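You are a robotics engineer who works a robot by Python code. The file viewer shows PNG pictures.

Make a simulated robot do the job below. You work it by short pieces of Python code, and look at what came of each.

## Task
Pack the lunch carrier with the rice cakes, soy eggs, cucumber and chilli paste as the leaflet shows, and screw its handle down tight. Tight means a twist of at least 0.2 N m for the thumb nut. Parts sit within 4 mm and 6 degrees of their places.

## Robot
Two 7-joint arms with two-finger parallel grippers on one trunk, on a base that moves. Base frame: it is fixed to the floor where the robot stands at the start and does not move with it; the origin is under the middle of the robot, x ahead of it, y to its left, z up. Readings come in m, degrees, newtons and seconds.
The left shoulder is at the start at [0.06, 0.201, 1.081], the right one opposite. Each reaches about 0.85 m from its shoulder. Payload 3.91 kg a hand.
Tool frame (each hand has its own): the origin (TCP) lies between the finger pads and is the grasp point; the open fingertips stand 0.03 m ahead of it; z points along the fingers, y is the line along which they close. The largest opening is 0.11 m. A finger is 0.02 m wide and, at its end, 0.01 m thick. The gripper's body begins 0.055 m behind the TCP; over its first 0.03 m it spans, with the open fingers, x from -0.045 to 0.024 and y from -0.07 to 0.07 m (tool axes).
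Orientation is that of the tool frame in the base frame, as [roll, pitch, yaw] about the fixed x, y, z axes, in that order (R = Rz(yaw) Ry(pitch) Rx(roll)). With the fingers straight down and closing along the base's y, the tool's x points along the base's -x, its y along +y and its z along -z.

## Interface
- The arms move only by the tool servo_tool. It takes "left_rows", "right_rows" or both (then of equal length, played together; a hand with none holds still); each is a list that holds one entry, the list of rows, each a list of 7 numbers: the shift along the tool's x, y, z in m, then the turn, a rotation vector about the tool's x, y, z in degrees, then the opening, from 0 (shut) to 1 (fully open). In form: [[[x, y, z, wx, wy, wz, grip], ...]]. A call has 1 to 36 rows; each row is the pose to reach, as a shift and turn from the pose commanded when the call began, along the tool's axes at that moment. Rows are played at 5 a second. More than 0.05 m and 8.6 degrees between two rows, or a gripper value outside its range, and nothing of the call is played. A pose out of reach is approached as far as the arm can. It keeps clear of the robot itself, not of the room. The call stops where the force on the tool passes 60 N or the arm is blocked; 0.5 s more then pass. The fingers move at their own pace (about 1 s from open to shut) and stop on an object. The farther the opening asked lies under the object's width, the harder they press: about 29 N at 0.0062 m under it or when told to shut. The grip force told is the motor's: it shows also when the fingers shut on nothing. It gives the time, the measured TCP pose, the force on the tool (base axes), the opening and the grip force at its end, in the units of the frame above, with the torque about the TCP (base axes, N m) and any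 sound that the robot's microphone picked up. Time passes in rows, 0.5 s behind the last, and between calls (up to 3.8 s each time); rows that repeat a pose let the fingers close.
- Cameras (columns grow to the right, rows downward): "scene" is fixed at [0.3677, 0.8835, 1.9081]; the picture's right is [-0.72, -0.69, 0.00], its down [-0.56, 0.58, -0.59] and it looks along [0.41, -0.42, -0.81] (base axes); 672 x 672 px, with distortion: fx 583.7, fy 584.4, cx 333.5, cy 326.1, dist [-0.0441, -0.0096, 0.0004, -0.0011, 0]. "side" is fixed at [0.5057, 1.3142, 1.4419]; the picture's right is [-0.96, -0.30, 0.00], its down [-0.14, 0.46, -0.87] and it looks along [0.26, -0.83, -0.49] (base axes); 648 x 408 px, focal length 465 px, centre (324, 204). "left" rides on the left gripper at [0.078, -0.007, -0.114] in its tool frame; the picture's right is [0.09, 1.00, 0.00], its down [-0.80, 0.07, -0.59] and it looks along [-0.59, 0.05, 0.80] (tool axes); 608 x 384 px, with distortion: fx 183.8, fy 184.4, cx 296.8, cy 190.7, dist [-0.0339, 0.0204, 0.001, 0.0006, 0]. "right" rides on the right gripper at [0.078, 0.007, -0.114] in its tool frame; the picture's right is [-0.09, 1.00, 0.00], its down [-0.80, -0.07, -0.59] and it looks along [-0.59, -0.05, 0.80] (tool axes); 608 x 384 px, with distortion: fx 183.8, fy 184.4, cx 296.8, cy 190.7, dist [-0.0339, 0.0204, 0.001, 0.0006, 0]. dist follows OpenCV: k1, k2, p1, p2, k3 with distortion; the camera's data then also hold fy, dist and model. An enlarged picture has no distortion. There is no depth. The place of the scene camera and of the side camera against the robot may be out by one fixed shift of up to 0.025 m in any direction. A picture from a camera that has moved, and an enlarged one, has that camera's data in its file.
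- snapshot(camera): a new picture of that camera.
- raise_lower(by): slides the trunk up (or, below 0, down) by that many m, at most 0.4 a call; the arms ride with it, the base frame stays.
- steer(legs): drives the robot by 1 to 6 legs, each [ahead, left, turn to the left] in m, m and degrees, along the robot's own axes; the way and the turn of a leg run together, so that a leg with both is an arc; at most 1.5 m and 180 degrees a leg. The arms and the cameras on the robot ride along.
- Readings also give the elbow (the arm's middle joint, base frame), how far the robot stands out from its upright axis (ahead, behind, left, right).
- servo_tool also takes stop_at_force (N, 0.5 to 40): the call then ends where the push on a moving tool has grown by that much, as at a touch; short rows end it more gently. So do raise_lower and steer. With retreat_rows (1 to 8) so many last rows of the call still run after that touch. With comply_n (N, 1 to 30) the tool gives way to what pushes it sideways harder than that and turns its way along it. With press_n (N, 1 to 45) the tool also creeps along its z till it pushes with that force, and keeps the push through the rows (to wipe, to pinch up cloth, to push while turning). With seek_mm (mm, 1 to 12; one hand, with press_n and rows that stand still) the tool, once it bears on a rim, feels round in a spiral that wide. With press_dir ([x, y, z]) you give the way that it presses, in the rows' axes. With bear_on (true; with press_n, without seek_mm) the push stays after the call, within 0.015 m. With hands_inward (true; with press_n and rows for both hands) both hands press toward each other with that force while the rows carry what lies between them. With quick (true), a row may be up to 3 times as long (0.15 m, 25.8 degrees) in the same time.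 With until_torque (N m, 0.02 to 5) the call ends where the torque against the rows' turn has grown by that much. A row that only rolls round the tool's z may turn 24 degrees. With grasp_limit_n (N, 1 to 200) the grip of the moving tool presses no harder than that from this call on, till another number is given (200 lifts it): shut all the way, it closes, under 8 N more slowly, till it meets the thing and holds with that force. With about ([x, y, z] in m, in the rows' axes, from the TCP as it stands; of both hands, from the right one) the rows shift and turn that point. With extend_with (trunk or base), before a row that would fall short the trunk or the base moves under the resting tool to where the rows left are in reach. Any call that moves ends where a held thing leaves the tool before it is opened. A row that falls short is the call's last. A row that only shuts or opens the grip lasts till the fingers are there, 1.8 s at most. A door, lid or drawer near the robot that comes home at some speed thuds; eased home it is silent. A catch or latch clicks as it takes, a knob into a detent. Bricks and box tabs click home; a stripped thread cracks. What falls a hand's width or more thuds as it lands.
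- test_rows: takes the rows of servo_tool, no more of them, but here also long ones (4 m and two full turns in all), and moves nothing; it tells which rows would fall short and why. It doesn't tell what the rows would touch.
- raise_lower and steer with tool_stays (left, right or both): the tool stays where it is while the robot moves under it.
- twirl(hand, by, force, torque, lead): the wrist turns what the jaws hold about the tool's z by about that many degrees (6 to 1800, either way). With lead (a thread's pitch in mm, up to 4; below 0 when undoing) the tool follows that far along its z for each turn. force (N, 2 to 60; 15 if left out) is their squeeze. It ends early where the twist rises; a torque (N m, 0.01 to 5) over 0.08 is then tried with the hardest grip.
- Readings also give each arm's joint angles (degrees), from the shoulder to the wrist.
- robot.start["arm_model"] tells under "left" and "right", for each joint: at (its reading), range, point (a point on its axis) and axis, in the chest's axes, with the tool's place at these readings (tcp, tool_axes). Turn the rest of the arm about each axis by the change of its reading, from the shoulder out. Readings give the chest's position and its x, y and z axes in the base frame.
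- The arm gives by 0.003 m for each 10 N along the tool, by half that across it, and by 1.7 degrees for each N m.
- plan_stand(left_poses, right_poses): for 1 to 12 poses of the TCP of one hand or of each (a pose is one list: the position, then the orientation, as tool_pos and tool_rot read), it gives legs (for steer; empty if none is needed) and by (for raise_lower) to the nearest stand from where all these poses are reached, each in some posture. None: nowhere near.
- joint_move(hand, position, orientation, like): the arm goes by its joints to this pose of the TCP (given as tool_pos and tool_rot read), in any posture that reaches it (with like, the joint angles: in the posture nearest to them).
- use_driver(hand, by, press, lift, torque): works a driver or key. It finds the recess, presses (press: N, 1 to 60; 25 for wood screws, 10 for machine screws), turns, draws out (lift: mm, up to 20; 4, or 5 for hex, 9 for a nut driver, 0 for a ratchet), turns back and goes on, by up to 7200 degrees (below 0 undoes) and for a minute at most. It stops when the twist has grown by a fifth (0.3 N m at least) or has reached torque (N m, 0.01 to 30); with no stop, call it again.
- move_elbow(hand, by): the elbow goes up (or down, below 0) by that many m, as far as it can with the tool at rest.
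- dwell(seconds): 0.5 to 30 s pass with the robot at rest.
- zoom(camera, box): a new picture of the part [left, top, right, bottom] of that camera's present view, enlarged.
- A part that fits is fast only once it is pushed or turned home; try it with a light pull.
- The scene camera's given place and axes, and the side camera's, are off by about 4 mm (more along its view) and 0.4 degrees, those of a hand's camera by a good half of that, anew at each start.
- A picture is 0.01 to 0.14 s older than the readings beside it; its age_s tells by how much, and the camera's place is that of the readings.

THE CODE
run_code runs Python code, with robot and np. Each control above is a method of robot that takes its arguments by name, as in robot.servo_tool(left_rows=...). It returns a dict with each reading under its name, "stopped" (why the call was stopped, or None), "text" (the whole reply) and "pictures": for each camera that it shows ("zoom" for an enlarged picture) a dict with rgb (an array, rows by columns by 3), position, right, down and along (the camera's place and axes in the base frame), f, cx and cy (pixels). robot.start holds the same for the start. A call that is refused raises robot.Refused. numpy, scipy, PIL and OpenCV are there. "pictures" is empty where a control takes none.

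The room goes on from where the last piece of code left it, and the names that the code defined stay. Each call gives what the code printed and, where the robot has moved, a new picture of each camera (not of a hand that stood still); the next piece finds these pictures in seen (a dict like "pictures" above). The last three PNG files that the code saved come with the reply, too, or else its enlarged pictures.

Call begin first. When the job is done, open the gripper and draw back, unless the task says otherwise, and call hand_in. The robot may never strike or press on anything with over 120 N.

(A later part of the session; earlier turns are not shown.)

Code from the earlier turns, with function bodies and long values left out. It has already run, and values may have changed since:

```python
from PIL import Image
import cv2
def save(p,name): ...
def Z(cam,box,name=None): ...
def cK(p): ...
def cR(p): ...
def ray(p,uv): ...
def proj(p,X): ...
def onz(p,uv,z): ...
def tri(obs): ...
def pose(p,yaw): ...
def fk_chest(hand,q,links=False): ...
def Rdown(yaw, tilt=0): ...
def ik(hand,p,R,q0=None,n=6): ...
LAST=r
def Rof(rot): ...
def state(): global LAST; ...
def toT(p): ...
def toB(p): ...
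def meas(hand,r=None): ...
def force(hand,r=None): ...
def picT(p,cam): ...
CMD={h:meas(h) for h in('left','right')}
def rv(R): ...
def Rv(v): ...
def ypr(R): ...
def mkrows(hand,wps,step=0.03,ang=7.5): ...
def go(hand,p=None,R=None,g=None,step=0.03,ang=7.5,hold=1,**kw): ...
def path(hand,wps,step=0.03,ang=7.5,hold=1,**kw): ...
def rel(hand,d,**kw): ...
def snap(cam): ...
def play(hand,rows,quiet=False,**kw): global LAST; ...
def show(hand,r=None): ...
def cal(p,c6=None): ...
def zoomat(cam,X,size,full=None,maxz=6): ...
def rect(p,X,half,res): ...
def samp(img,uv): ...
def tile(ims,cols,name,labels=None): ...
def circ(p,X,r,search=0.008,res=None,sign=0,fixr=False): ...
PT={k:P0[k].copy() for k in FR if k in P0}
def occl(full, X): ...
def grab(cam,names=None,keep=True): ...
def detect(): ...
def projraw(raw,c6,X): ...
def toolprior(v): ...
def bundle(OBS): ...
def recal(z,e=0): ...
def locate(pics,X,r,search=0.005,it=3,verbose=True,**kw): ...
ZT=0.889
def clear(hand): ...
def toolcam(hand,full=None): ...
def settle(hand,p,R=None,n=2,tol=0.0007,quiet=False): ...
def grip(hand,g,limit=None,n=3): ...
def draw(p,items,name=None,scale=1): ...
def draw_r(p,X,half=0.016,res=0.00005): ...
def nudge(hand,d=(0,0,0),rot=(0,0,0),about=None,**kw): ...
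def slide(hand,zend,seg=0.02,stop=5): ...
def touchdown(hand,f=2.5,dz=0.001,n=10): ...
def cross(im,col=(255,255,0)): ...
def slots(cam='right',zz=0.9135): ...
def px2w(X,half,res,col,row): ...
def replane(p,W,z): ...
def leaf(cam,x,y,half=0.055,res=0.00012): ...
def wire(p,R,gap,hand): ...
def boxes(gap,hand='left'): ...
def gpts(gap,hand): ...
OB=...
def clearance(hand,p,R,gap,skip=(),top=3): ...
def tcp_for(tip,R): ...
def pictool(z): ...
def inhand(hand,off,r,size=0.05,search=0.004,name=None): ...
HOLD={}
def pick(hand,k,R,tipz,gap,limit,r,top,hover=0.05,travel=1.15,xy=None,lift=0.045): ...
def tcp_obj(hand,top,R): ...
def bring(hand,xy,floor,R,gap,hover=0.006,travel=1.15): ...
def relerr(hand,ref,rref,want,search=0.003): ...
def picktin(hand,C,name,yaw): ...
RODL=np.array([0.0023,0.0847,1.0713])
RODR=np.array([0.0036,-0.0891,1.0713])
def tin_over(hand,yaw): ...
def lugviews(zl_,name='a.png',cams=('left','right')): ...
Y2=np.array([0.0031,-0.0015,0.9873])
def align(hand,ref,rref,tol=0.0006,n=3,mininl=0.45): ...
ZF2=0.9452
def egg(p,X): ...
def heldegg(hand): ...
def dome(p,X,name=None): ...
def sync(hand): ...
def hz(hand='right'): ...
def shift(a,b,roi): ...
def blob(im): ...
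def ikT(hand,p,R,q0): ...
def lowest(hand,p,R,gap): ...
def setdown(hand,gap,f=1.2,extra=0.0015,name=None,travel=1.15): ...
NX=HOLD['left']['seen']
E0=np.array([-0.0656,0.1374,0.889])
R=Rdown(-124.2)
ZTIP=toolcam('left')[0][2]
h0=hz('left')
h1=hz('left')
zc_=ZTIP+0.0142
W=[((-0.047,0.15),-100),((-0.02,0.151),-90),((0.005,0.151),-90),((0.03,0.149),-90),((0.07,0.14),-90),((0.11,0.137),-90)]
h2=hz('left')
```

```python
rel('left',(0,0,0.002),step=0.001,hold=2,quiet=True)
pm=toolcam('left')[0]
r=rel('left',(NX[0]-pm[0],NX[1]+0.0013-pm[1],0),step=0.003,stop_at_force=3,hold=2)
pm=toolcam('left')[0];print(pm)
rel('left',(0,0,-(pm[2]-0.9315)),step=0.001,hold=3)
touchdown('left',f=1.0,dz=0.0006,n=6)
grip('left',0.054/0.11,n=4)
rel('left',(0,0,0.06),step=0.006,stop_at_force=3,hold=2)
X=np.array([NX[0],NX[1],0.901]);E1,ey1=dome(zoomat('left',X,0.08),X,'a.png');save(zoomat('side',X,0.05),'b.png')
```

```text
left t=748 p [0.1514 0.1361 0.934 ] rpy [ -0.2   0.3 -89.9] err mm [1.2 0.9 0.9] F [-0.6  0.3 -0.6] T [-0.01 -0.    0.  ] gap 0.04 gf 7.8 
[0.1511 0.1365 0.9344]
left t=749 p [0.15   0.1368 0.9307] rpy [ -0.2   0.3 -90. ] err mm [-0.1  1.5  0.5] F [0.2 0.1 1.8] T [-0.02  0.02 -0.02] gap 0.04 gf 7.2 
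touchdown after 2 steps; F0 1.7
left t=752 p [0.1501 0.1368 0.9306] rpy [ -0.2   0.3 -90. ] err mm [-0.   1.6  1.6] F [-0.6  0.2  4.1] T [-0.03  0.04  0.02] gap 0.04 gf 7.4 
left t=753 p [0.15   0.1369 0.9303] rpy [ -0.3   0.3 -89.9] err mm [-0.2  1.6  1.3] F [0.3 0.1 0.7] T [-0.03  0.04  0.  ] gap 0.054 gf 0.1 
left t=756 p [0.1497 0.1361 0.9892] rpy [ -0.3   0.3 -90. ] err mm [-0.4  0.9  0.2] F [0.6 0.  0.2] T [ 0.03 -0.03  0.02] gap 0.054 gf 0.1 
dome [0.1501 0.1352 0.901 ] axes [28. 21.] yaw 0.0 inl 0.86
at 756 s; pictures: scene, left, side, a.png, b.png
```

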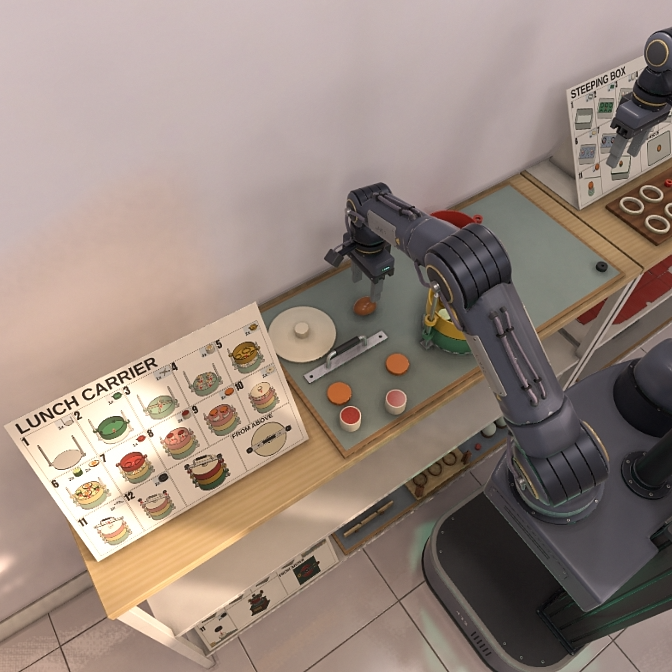

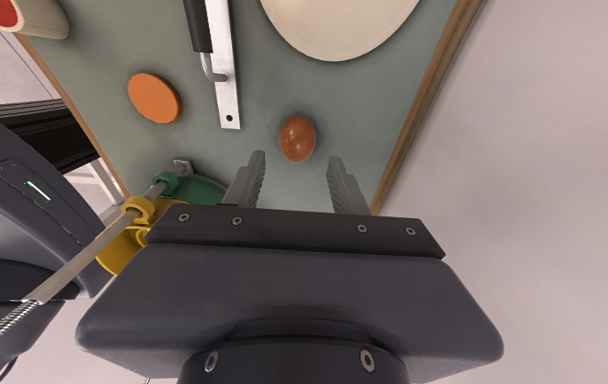

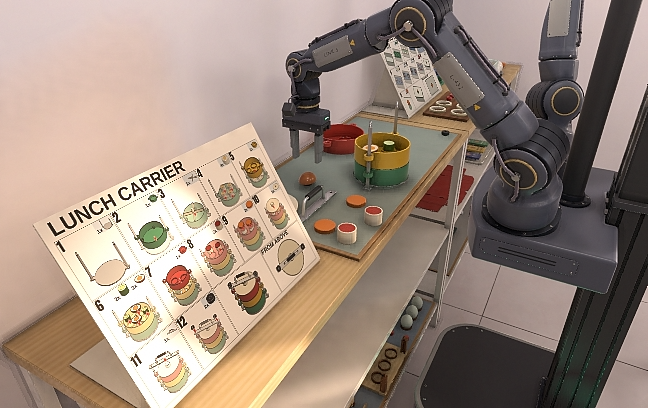

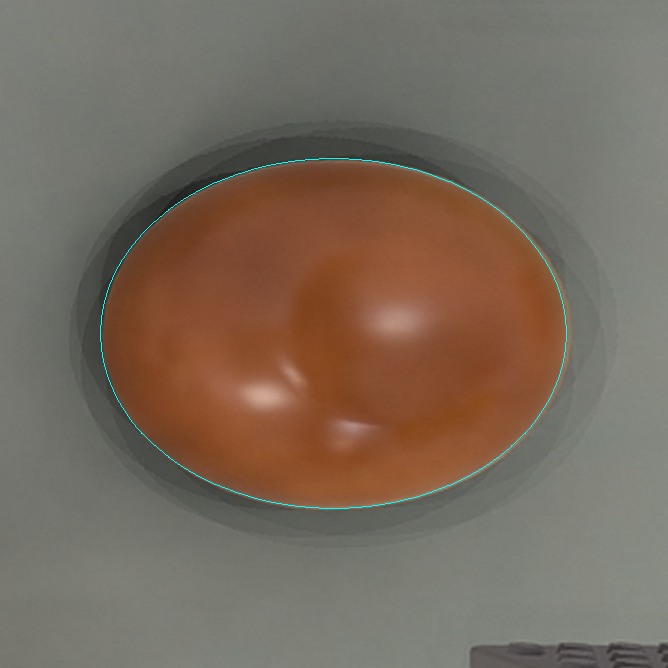

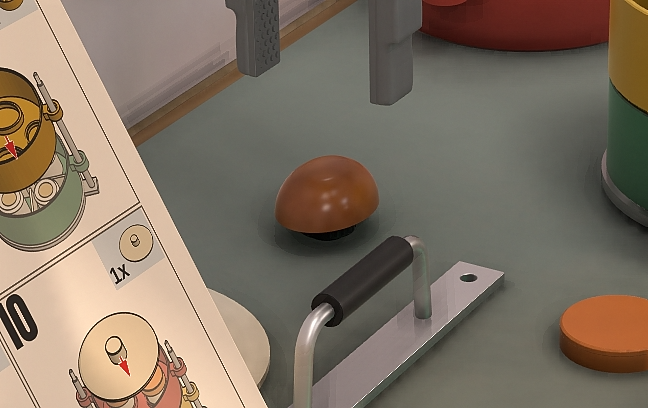

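```python
EP=np.array([0.1501,0.1360,0.9017])
rel('left',(0,0,0.17),step=0.025,quiet=True)
go('left',(0.06,0.33,1.21),Rdown(-30),step=0.03);sync('left')
OB.pop('egg2',None)
Rp=Rdown(90,45)
# the egg's widest points, 7.5 mm inside the pad's end and its lower side
GO=np.array([0.0025,0,0.0215]);pP=EP-Rp@GO
print(pP,clearance('right',pP,Rp,0.056,skip=('nut1',)),lowest('right',pP,Rp,0.056),'corner z',(pP+Rp@np.array([0.01,0,0.03]))[2]-ZT)
sync('right')
wps=[((0.06,-0.2,1.17),Rdown(60),0.056/0.11),((0.15,-0.02,1.13),Rdown(90,20)),(pP+[0,0,0.10],Rp)]
rows=mkrows('right',wps,0.02,5);print(min(clearance('right',p,R,0.056,top=1)[0] for p,R,g in rows))
path('right',wps,step=0.02,ang=5,hold=2);sync('right');print(clear('right'),LAST['right_joint angles'])
settle('right',pP+[0,0,0.10],Rp,n=1)
def armclear(hand):
    e,w,t=clear(hand);s=np.linspace(0,1,30)[:,None];L=w+(e-w)*s
    return [round(float(np.min(np.linalg.norm(L-Rd_,axis=1)))-0.05,3) for Rd_ in(RODL,RODR)]
print(armclear('right'))
rel('right',(0,0,-0.06),step=0.005,stop_at_force=4,hold=2);print(armclear('right'))
settle('right',pP+[0,0,0.04],Rp,n=2)
```

```text
left t=760 p [0.0589 0.3306 1.2099] rpy [ -0.   0. -30.] err mm [-1.1  0.6 -0.1] F [-0.4  0.4 -0.8] T [-0.01 -0.01  0.01] gap 0.054 gf 0.0 
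[0.1501 0.1226 0.9187] [(25.2, 'bar', 'tip+'), (25.5, 'stack', 'house'), (26.8, 'redL', 'cam')] (19, 'fin+') corner z 0.0013862915010152133
(59.1, 'stack', 'cam')
right t=768 p [0.15   0.1205 1.0228] rpy [ -0.1 -45.   89.9] err mm [-0.1 -2.   4.1] F [ 0.5 -0.3 -0.2] T [0.05 0.   0.  ] gap 0.0566 gf 0.0 
(array([-0.0834, -0.2085,  1.2675]), array([ 0.1479, -0.0249,  1.1669]), array([0.1484, 0.1203, 1.0221])) [-20.7, 61.6, 10.1, 59.4, 18.0, 49.7, -75.8]
settled [0.1501 0.1222 1.0195] [ -0.05 -45.01  89.94] off mm [-0.  -0.4  0.8]
[0.153, 0.093]
right t=772 p [0.1508 0.1211 0.9578] rpy [ -0.1 -45.   90. ] err mm [ 0.8 -1.1 -1.5] F [-0.5 -0.   0.1] T [-0.    0.02 -0.01] gap 0.0566 gf 0.1 
[0.133, 0.054]
settled [0.15  0.122 0.96 ] [  0.02 -44.98  89.9 ] off mm [-0.1 -0.6  1.4]
at 774 s; pictures: scene, right, left, side
```

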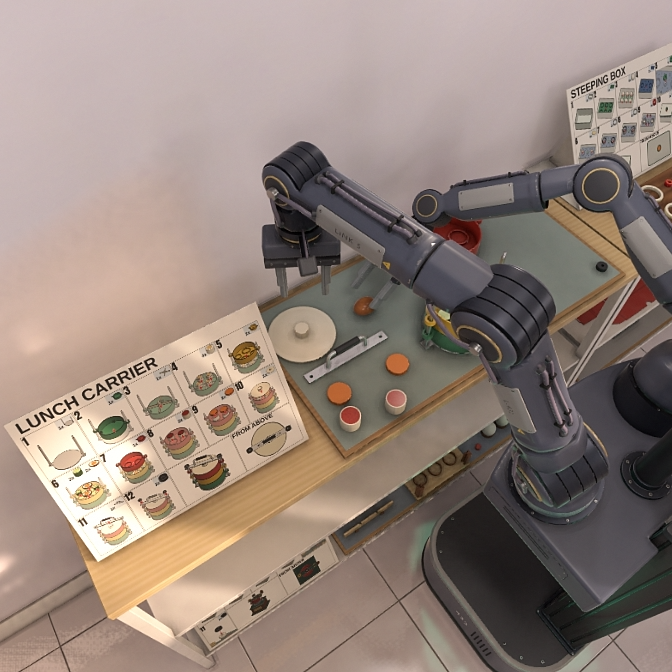

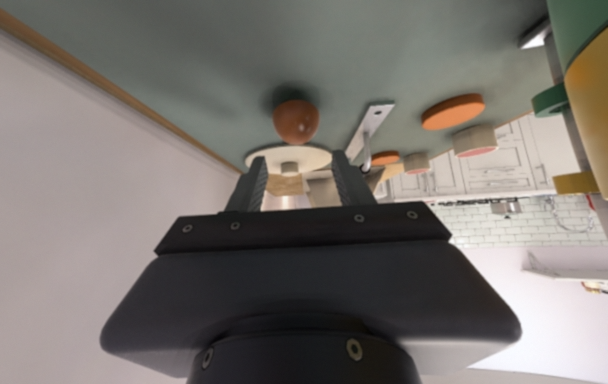

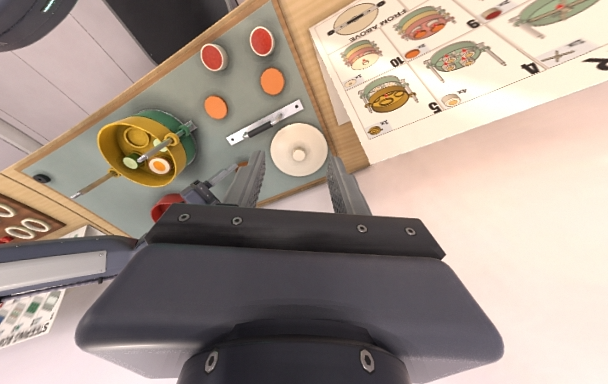

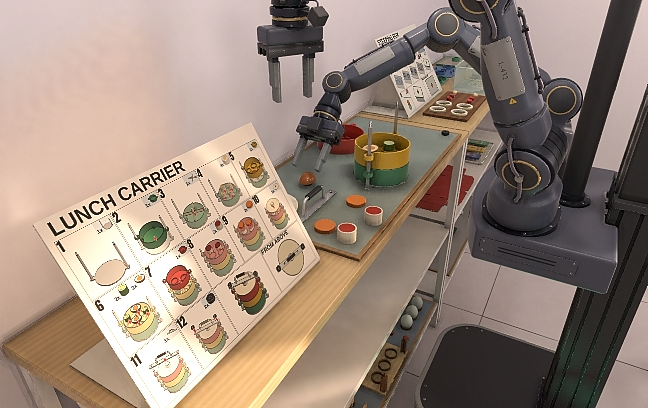

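```python
rel('right',(0,0,-0.02),step=0.004,stop_at_force=3,hold=2);print(armclear('right'))
if armclear('right')[1]>0.03:
    rel('right',(0,0,-0.018),step=0.003,stop_at_force=3,hold=2)
    settle('right',pP,Rp,n=2);print(armclear('right'))
save(zoomat('side',EP,0.06),'a.png');Image.fromarray(hz()).save('b.png');save(zoomat('side',RODR,0.2),'c.png')
```

```text
right t=775 p [0.1505 0.1222 0.9407] rpy [ -0.1 -45.   89.9] err mm [ 0.7 -0.6 -1.2] F [ 1.  -0.1 -0.1] T [-0.02  0.02  0.01] gap 0.0566 gf 0.0 
[0.13, 0.044]
right t=777 p [0.1505 0.1229 0.9216] rpy [ -0.1 -45.   89.9] err mm [ 0.7  0.1 -2.3] F [-0.4  0.   0.2] T [-0.    0.01  0.01] gap 0.0566 gf 0.0 
settled [0.1508 0.1236 0.9185] [  0.13 -44.83  89.74] off mm [ 0.7  1.  -0.1]
[0.127, 0.032]
at 778 s; pictures: scene, right, side, a.png, b.png, c.png
```

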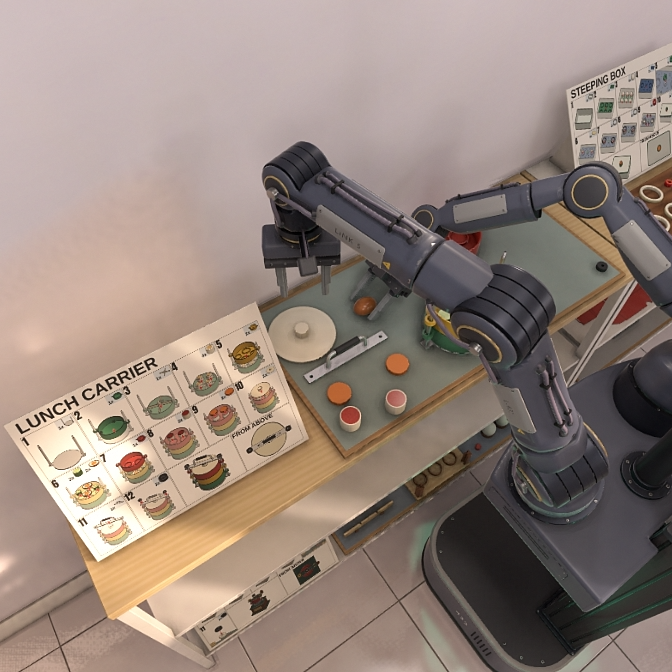

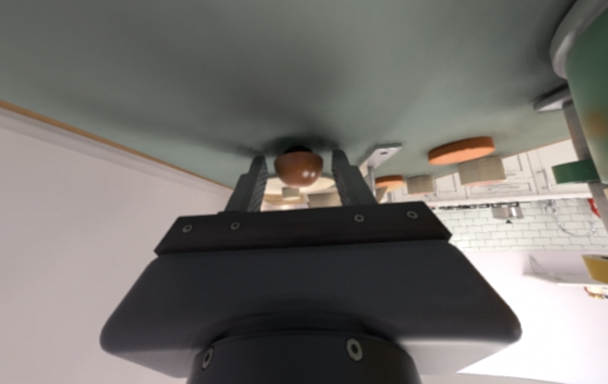

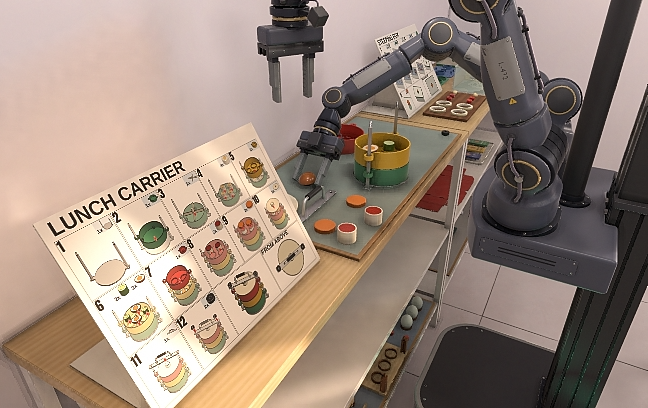

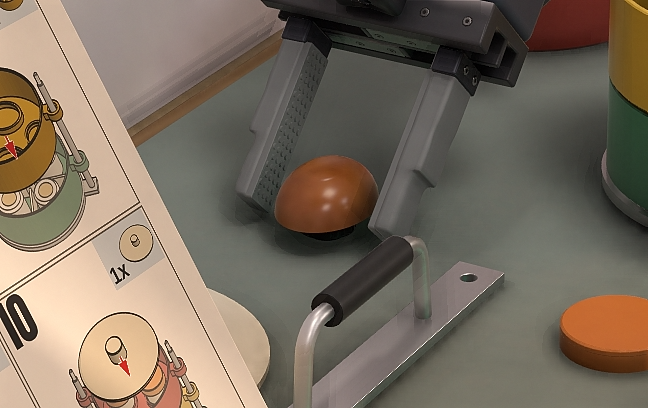

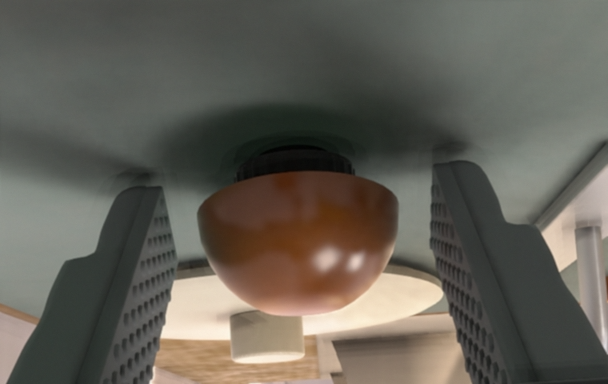

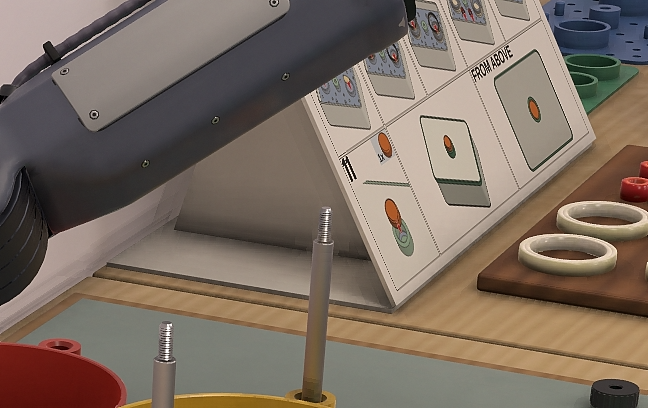

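```python
grip('right',0.0,limit=7.5,n=8);grip('right',0.0,limit=13,n=3)
h0=hz();sync('right');pm,Rm=CMD['right'];GO=Rm.T@(EP-pm);GO[1]=0;print(GO)
def atE(c,R): return (np.array(c,float)-R@GO,R)
W=[atE((0.15,0.136,0.925),Rdown(90,45)),atE((0.155,0.09,0.945),Rdown(90,28)),atE((0.16,0.02,0.972),Rdown(90,0)),atE((0.15,-0.08,0.975),Rdown(45,0)),atE((0.12,-0.19,0.975),Rdown(-10,0)),atE((0.06,-0.28,0.965),Rdown(-60,0)),atE((0.04,-0.29,0.93),Rdown(-90,0))]
rows=mkrows('right',W,0.01,4);print(sorted(clearance('right',p,R,0.042,skip=('nut1',),top=1)[0] for p,R,g in rows)[:3])
b0=blob(h0);print(b0)
for w in W:
    r=go('right',w[0],w[1],step=0.005,ang=2.5,hold=1,quiet=True)
    b=blob(hz());print(np.round(meas('right')[0],3),LAST['right_finger_gap'],LAST['right_grasp_force'],b,armclear('right'))
    if r['stopped'] or abs(LAST['right_finger_gap']-0.0405)>0.002: break
tile([h0,hz()],2,'a.png')
```

```text
right t=781 p [0.1502 0.1225 0.9181] rpy [  0.2 -44.8  89.7] err mm [ 1.6 -1.3 -2.2] F [ 0.7 -0.4  0.4] T [ 0.02 -0.03 -0.01] gap 0.0403 gf 4.6 
right t=782 p [0.1507 0.1226 0.9181] rpy [  0.3 -44.9  89.7] err mm [ 2.1 -1.2 -2.2] F [ 0.5 -0.7  1. ] T [ 0.   -0.02  0.  ] gap 0.0401 gf 10.6 
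[0.0024 0.     0.0204]
[(25.8, 'stack', 'house'), (26.6, 'stack', 'house'), (28.9, 'stack', 'house')]
(array([  201,   169,   192,   141, 19988], dtype=int32), array([297.1, 234.7]))
[0.15  0.124 0.941] 0.0398 12.0 (array([  199,   172,   195,   139, 20111], dtype=int32), array([296.4, 235.9])) [0.129, 0.044]
[0.154 0.082 0.964] 0.0398 11.6 (array([  198,   171,   197,   143, 20865], dtype=int32), array([297.1, 237.1])) [0.141, 0.083]
[0.158 0.024 0.993] 0.0398 11.5 (array([  198,   172,   199,   141, 21029], dtype=int32), array([298.6, 236.8])) [0.145, 0.116]
[ 0.151 -0.079  0.996] 0.0398 11.2 (array([    0,     0,   398,   354, 88832], dtype=int32), array([155.1, 160.6])) [0.203, 0.125]
[ 0.122 -0.191  0.996] 0.0398 11.4 (array([  196,    66,   412,   318, 84182], dtype=int32), array([422.8, 227.8])) [0.273, 0.147]
[ 0.06  -0.283  0.986] 0.0398 11.2 (array([  197,   172,   199,   137, 20993], dtype=int32), array([296.8, 236.1])) [0.335, 0.184]
[ 0.036 -0.293  0.951] 0.0398 11.8 (array([  191,   171,   209,   139, 22249], dtype=int32), array([298.3, 236.3])) [0.324, 0.171]
at 807 s; pictures: scene, right, side, a.png
```

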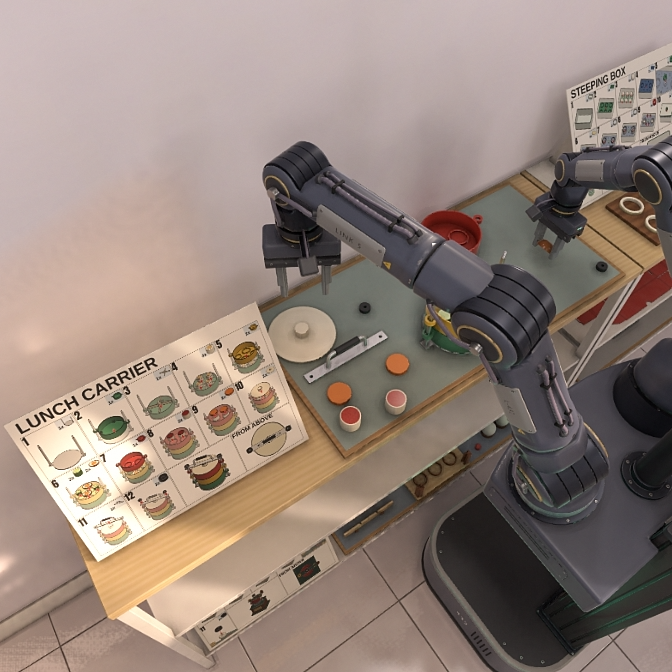

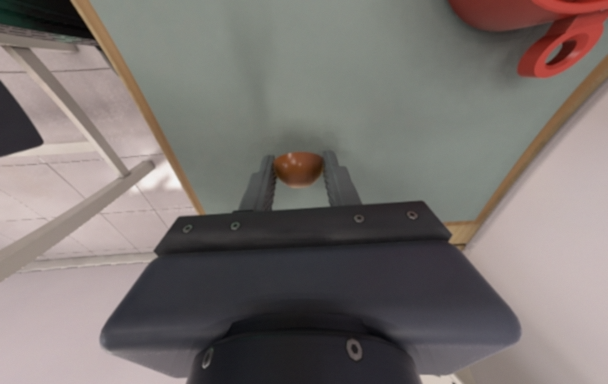

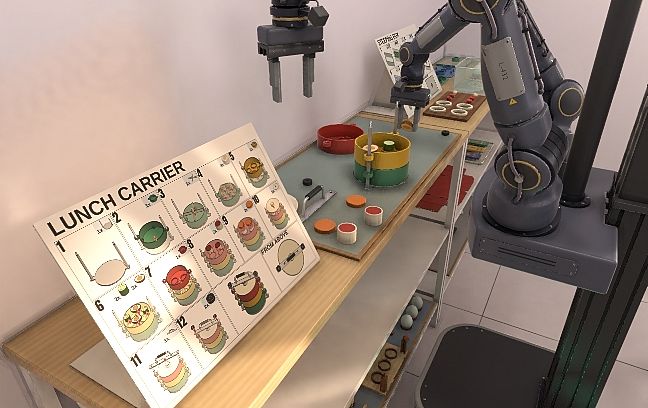

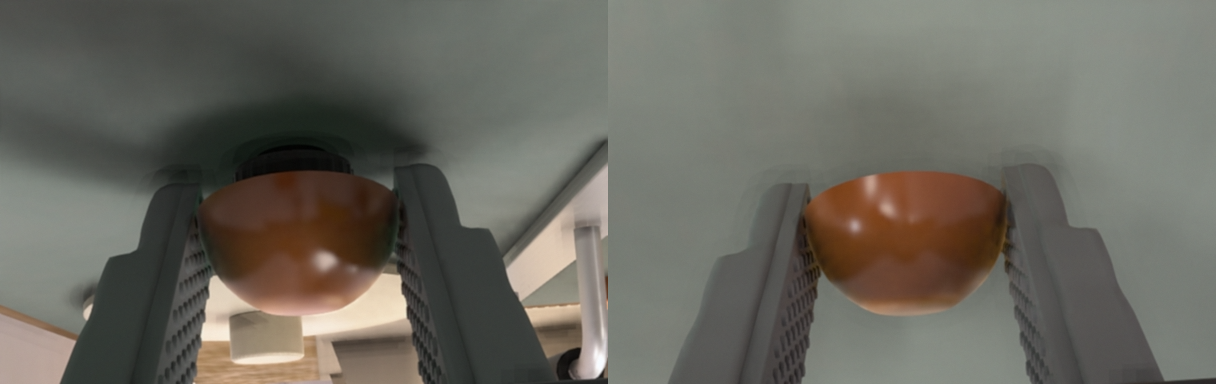

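```python
sync('right')
W=[atE((0.04,-0.25,0.935),Rdown(-90,-25)),atE((0.04,-0.21,0.935),Rdown(-90,-50)),atE((0.04,-0.195,0.93),Rdown(-90,-69))]
for w in W: print(clearance('right',w[0],w[1],0.05,top=2),lowest('right',w[0],w[1],0.05))
p0,R0=CMD['right'];rr=[[float(x) for x in np.r_[R0.T@(p-p0),rv(R0.T@R),0]] for p,R,g in mkrows('right',W,0.02,5)]
print(robot.test_rows(right_rows=[rr])['text'])
for w in W:
    r=go('right',w[0],w[1],step=0.005,ang=2.5,hold=1,quiet=True,stop_at_force=5)
    print(np.round(meas('right')[0],3),LAST['right_finger_gap'],clear('right'),LAST['right_joint angles'])
    if r['stopped'] or abs(LAST['right_finger_gap']-0.0400)>0.002: break
pm,Rm=toolcam('right');print('egg centre',pm+Rm@GO,ypr(Rm))
save(zoomat('scene',pm+[0,-0.08,0.02],0.35),'a.png');save(zoomat('side',pm+[0,-0.05,0.02],0.2),'b.png')
```

```text
[(82.9, 'red', 'tip+'), (109.2, 'redR', 'fin+')] (55, 'fin+')
[(61.7, 'red', 'tip+'), (103.9, 'rodR', 'tip-')] (47, 'fin+')
[(56.6, 'red', 'tip+'), (78.4, 'nut2', 'ring')] (25, 'box')
every row is in reach
[ 0.042 -0.26   0.952] 0.0398 (array([-0.1635, -0.2536,  1.3554]), array([ 0.0402, -0.3484,  1.1389]), array([ 0.0415, -0.2611,  0.9534])) [-25.6, 40.5, -50.1, 100.4, 41.5, 59.8, 48.6]
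[ 0.043 -0.227  0.946] 0.0398 (array([-0.1322, -0.3054,  1.3247]), array([ 0.0415, -0.3847,  1.078 ]), array([ 0.0424, -0.2273,  0.9467])) [-8.9, 43.3, -36.7, 98.8, 56.0, 71.7, 35.7]
[ 0.041 -0.215  0.935] 0.0398 (array([-0.0997, -0.3398,  1.2792]), array([ 0.0405, -0.408 ,  1.0089]), array([ 0.0418, -0.2166,  0.9355])) [2.7, 50.6, -28.9, 95.9, 64.4, 83.7, 26.5]
egg centre [ 0.042  -0.1946  0.9294] [  1.0673  68.9575 -89.06  ]
at 814 s; pictures: scene, right, side, a.png, b.png
```

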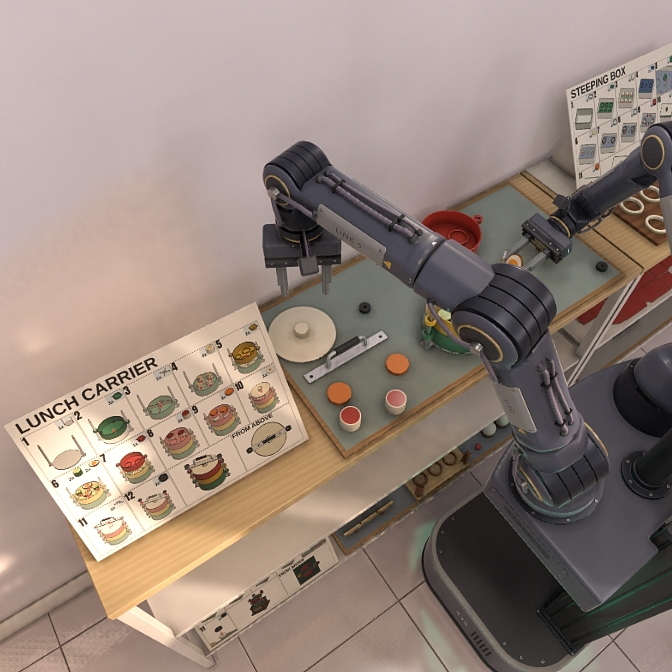

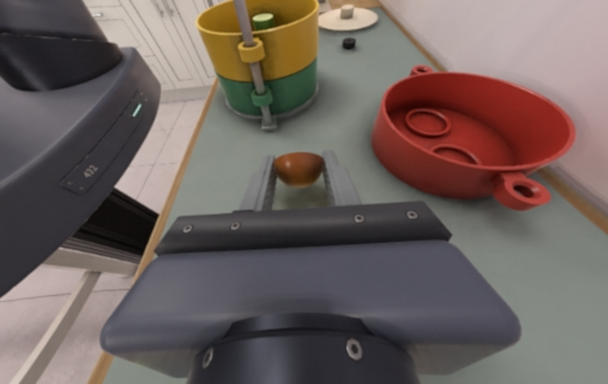

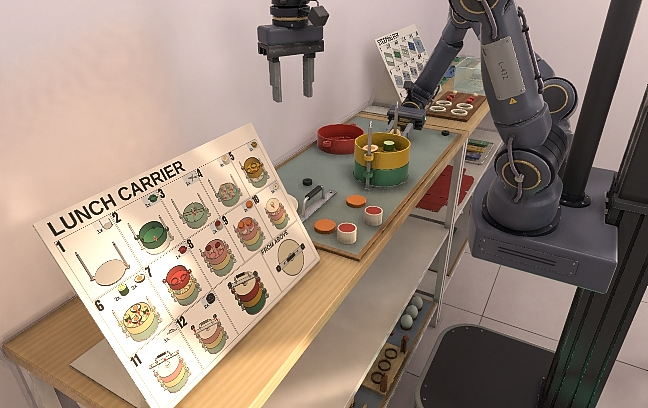

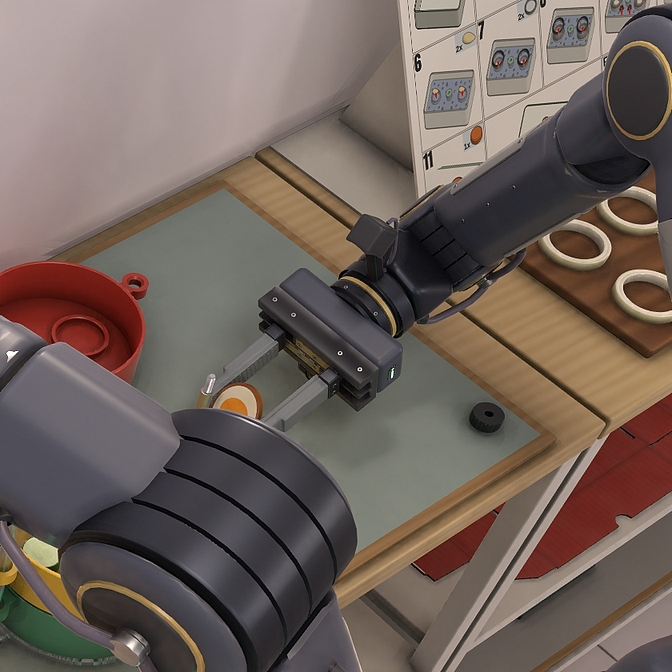

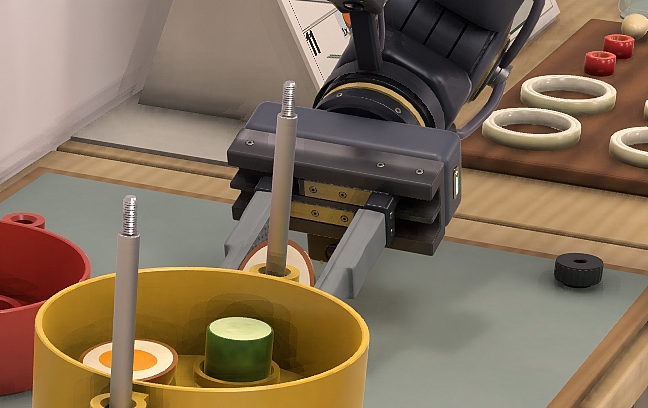

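```python
rel('right',(0,0,-0.011),step=0.002,stop_at_force=2.5,hold=3)
touchdown('right',f=1.0,dz=0.0007,n=8);pm,Rm=toolcam('right');print('egg centre',pm+Rm@GO)
grip('right',0.056/0.11,n=4)
ims=[snap('right')['rgb'][60:260,180:420]]
for i in range(3):
    robot.dwell(seconds=1.5);ims.append(snap('right')['rgb'][60:260,180:420])
state();tile([cv2.resize(i,None,fx=2,fy=2) for i in ims],2,'a.png')
```

```text
right t=816 p [ 0.0412 -0.2146  0.9225] rpy [  0.8  68.9 -89.3] err mm [ 1.2  0.3 -1.6] F [-0.1 -0.4 -0.2] T [-0.02  0.02 -0.01] gap 0.0398 gf 11.6 
touchdown after 8 steps; F0 -0.7
right t=824 p [ 0.041  -0.2127  0.9177] rpy [  0.8  68.9 -89.3] err mm [ 1.   2.2 -0.8] F [ 0.2  0.2 -0.1] T [-0.01  0.01 -0.01] gap 0.0398 gf 11.7 
egg centre [ 0.0414 -0.1942  0.9127]
right t=825 p [ 0.0435 -0.2145  0.917 ] rpy [  0.8  68.9 -89.3] err mm [ 3.5  0.4 -1.5] F [ 0.5  0.6 -0.1] T [0.01 0.   0.01] gap 0.0557 gf 0.0
at 830 s; pictures: scene, right, side, a.png
```

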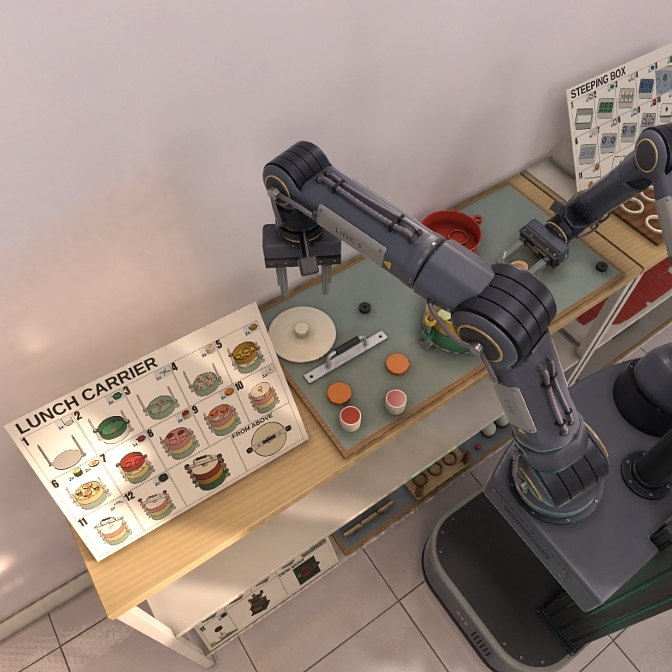

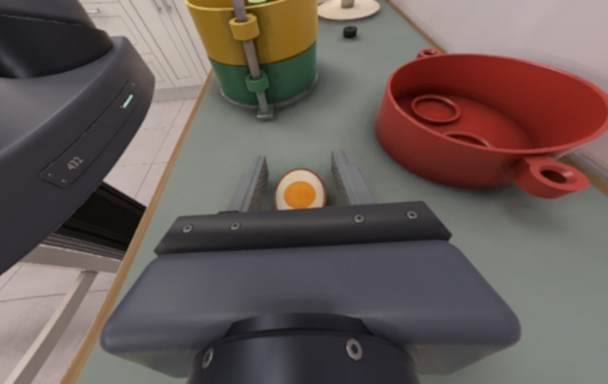

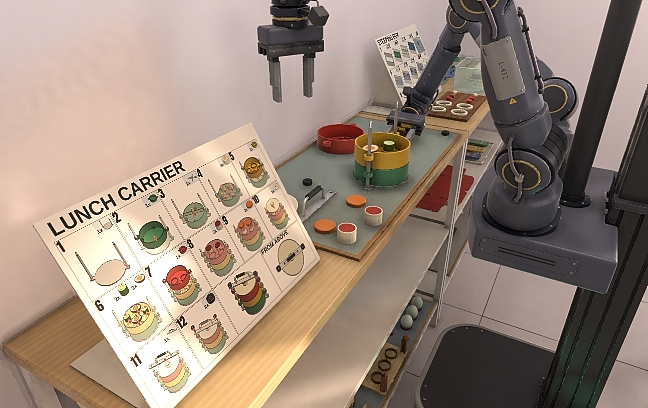

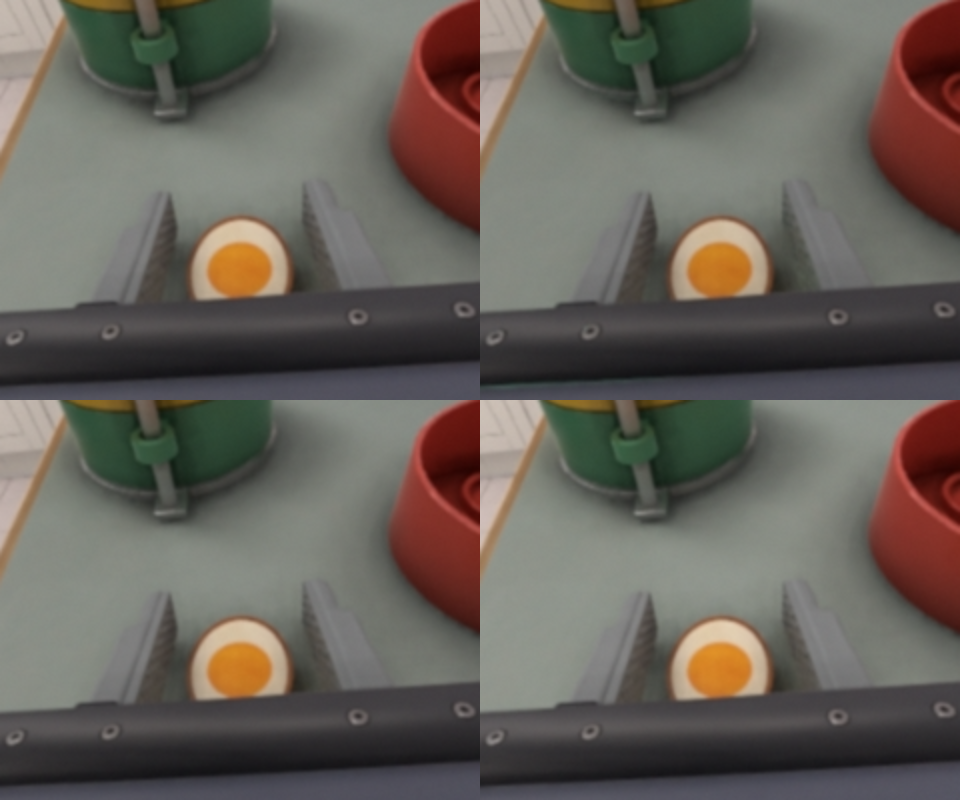

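```python
rel('right',(0,0,0.05),step=0.008,stop_at_force=4,quiet=True)
path('right',[((0.04,-0.24,1.0),Rdown(-90,-35)),((0.04,-0.24,1.0),Rdown(-90,0)),((0.05,-0.24,1.0),Rdown(0),0.066/0.11)],step=0.015,ang=6,hold=3);sync('right')
f=cal(snap('right'));im=f['rgb'].astype(int);m=(im[...,0]>170)&(im[...,1]>90)&(im[...,1]<170)&(im[...,2]<60);m[:40]=0;m[200:]=0;m[:,:220]=0;m[:,380:]=0
ys,xs=np.nonzero(m);X=onz(f,(xs.mean()+.5,ys.mean()+.5),0.9076);print(X)
X,ye,im=egg(zoomat('right',X,0.06),X);Image.fromarray(im).save('b.png')
PT['egg2']=X
pick('right','egg2',Rdown(ye),ZT+0.0085,0.066,7.9,0.013,0.9076,travel=1.0,lift=0.02)
dy=heldegg('right');Image.open('b.png').save('d.png')
```

```text
right t=839 p [ 0.0517 -0.2384  0.9993] rpy [ 0.3 -0.1 -0. ] err mm [ 1.7  1.6 -0.7] F [-0.8  0.1  0.8] T [ 0.01  0.02 -0.04] gap 0.0658 gf 0.1 
[ 0.0404 -0.2211  0.9076]
egg [ 0.0414 -0.2212  0.9076] yolk r 12.83 1.0 white offset mm [0. 0.] axes [24.2 18.8] yaw -3.8 inl 1.0
clear [(73.3, 'red', 'fin+'), (73.9, 'rodR', 'rail'), (93.2, 'stack', 'rail')]
seen off mm [0.4 1.6] 1.0
settled [ 0.0413 -0.2209  0.9266] [ 0.1   0.04 -3.49] off mm [-0.1  0.3 -0.9]
right t=847 p [ 0.0405 -0.221   0.9279] rpy [-0.2  0.1 -3.5] err mm [-0.9  0.5  0.7] F [ 2.2 -0.7  1.3] T [ 0.01 -0.04  0.02] gap 0.0531 gf 5.8 
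in hand mm [-0.2 -0.  20.2] expected [-0.5 -0.3 20.2] r 12.89 inl 1.0
right t=848 p [ 0.0408 -0.221   0.9478] rpy [-0.1  0.1 -3.5] err mm [-0.7  0.5  0.6] F [-0.3  0.   0.8] T [-0.04 -0.01 -0.01] gap 0.0531 gf 5.8 
in hand mm [-0.1 -0.  20.2] expected [-0.5 -0.3 20.2] r 12.88 inl 1.0
egg [ 0.0412 -0.2212  0.9265] yolk r 12.87 1.0 white offset mm [-0.   0.1] axes [24.3 18.8] yaw -3.9 inl 1.0
tool yaw [-0.0058  0.1253 -3.5368]
at 848 s; pictures: scene, right, side, a.png, c.png, d.png
```

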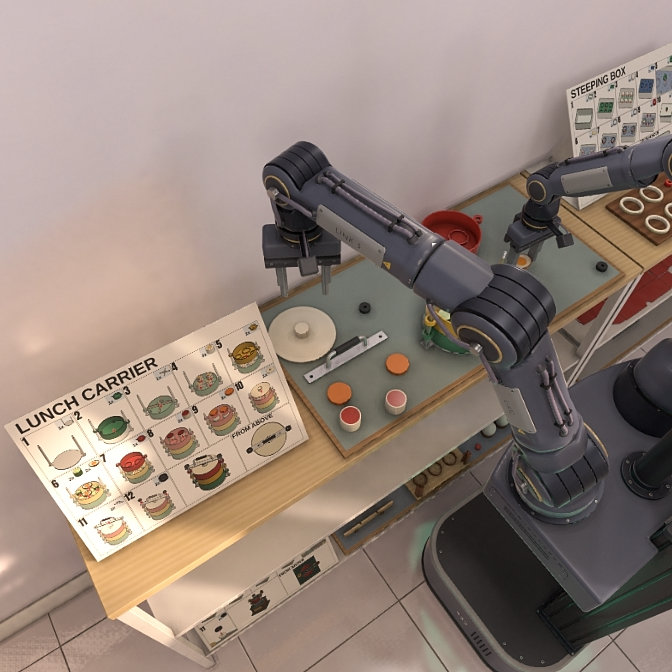

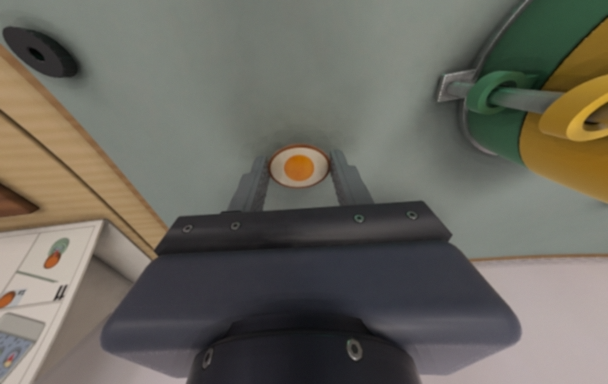

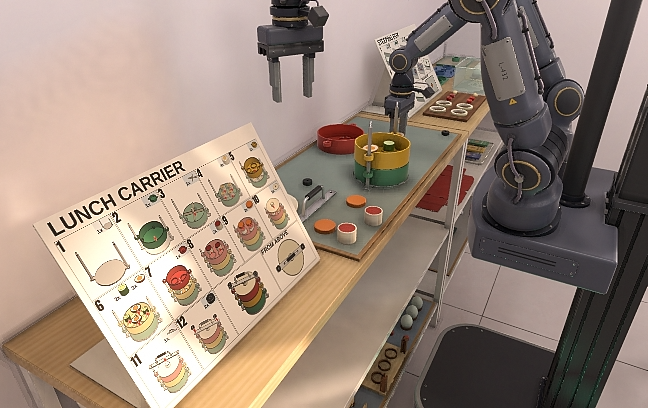

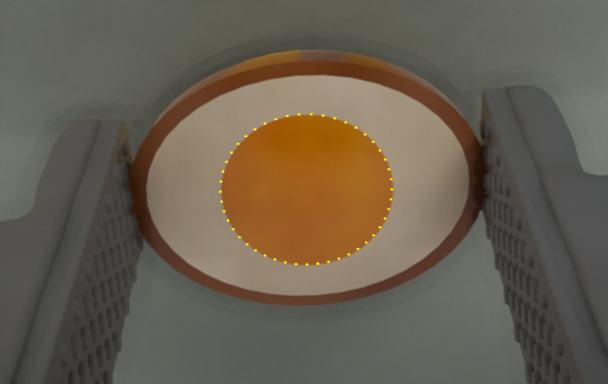

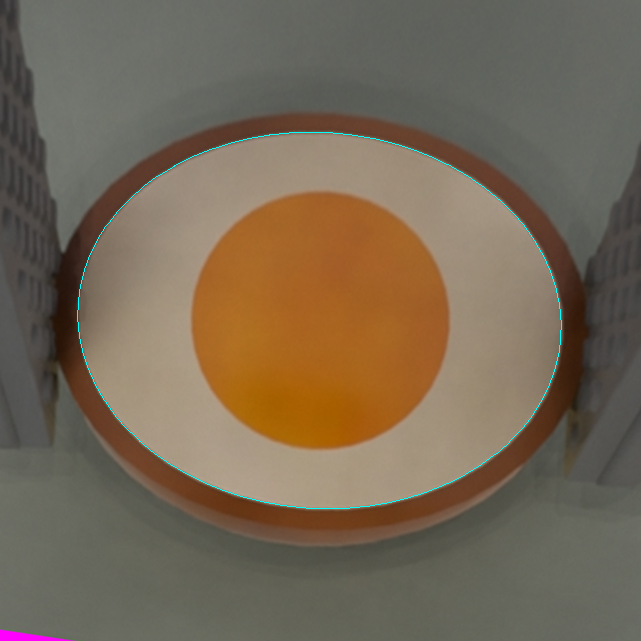

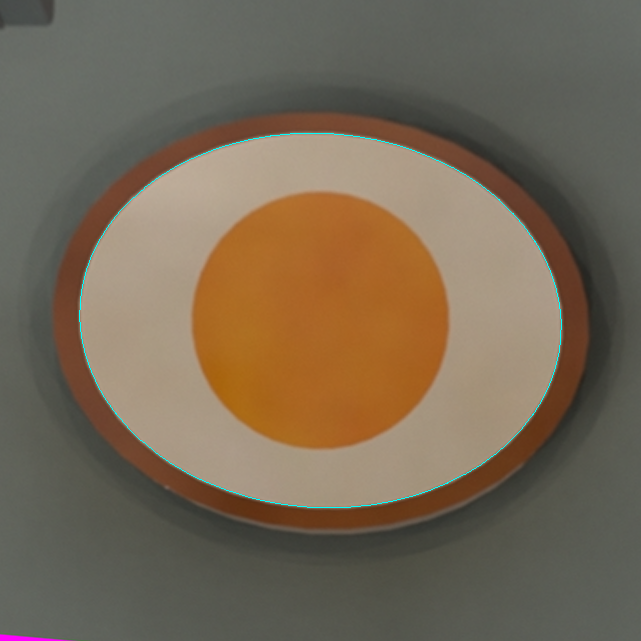

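```python
grip('right',0.0,limit=9.5,n=3);sync('right')
Re=Rdown(0.6);tu=Y2[0]-0.034
W=[((0.06,-0.2,0.985),Re),((0.10,-0.16,1.04),Re),((0.105,Y2[1],1.04),Re),((tu,Y2[1],1.04),Re)]
rows=mkrows('right',W,0.01,4);print(sorted(clearance('right',p,R,0.054,top=1)[0] for p,R,g in rows)[:3])
for w in W:
    r=go('right',w[0],w[1],step=0.005,ang=2.5,hold=1,quiet=True,stop_at_force=5)
    assert not r['stopped'];inhand('right',HOLD['right']['off'],0.013);print(LAST['right_finger_gap'],LAST['right_grasp_force'])
sync('right')
bring('right',(tu,Y2[1]-0.0002),ZF2,Re,0.060,hover=0.008,travel=1.04)
dy=heldegg('right')
full=cal(snap('right'));p2,R2=pictool(full);Xh=p2+R2@HOLD['right']['off']
z=zoomat('right',Y2-[0.03,0,0],0.15,full);a=circ(z,Y2,0.0717,0.003,res=0.0002,fixr=True);print(a,(Xh-a[0])*1e3)
draw(z,[(a[0],a[1])],'c.png',2);
```

```text
right t=849 p [ 0.0409 -0.2211  0.9475] rpy [-0.2  0.2 -3.5] err mm [-0.6  0.4  0.3] F [-0.3  0.6 -0.1] T [-0.02  0.02  0.02] gap 0.053 gf 8.0 
[(22.5, 'stack', 'tip+'), (22.5, 'stack', 'tip+'), (22.5, 'stack', 'tip+')]
in hand mm [-0.2  0.  20.2] expected [-0.1 -0.  20.2] r 12.9 inl 1.0
0.053 8.1
in hand mm [-0.2  0.  20.2] expected [-0.1 -0.  20.2] r 12.9 inl 1.0
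0.053 8.5
in hand mm [-0.2  0.  20.2] expected [-0.1 -0.  20.2] r 12.91 inl 1.0
0.053 8.5
in hand mm [-0.2  0.  20.2] expected [-0.1 -0.  20.2] r 12.91 inl 1.0
0.053 8.7
clear (4.8, 'stack', 'fin+')
settled [-0.0312 -0.0013  0.9921] [-0.03  0.11  0.63] off mm [-0.1  0.4  0.1]
in hand mm [-0.2  0.  20.2] expected [-0.1 -0.  20.2] r 12.9 inl 1.0
egg [-0.0308 -0.0017  0.9718] yolk r 12.87 1.0 white offset mm [-0.   0.1] axes [24.3 18.8] yaw 0.4 inl 1.0
tool yaw [-0.0641  0.1127  0.5632]
(array([ 0.003 , -0.0025,  0.9873]), 0.0717, np.float64(0.00013640123799475845), np.float64(0.37777777777777777)) [-33.9441   0.6622 -15.521 ]
at 876 s; pictures: scene, right, side, a.png, b.png, c.png
```

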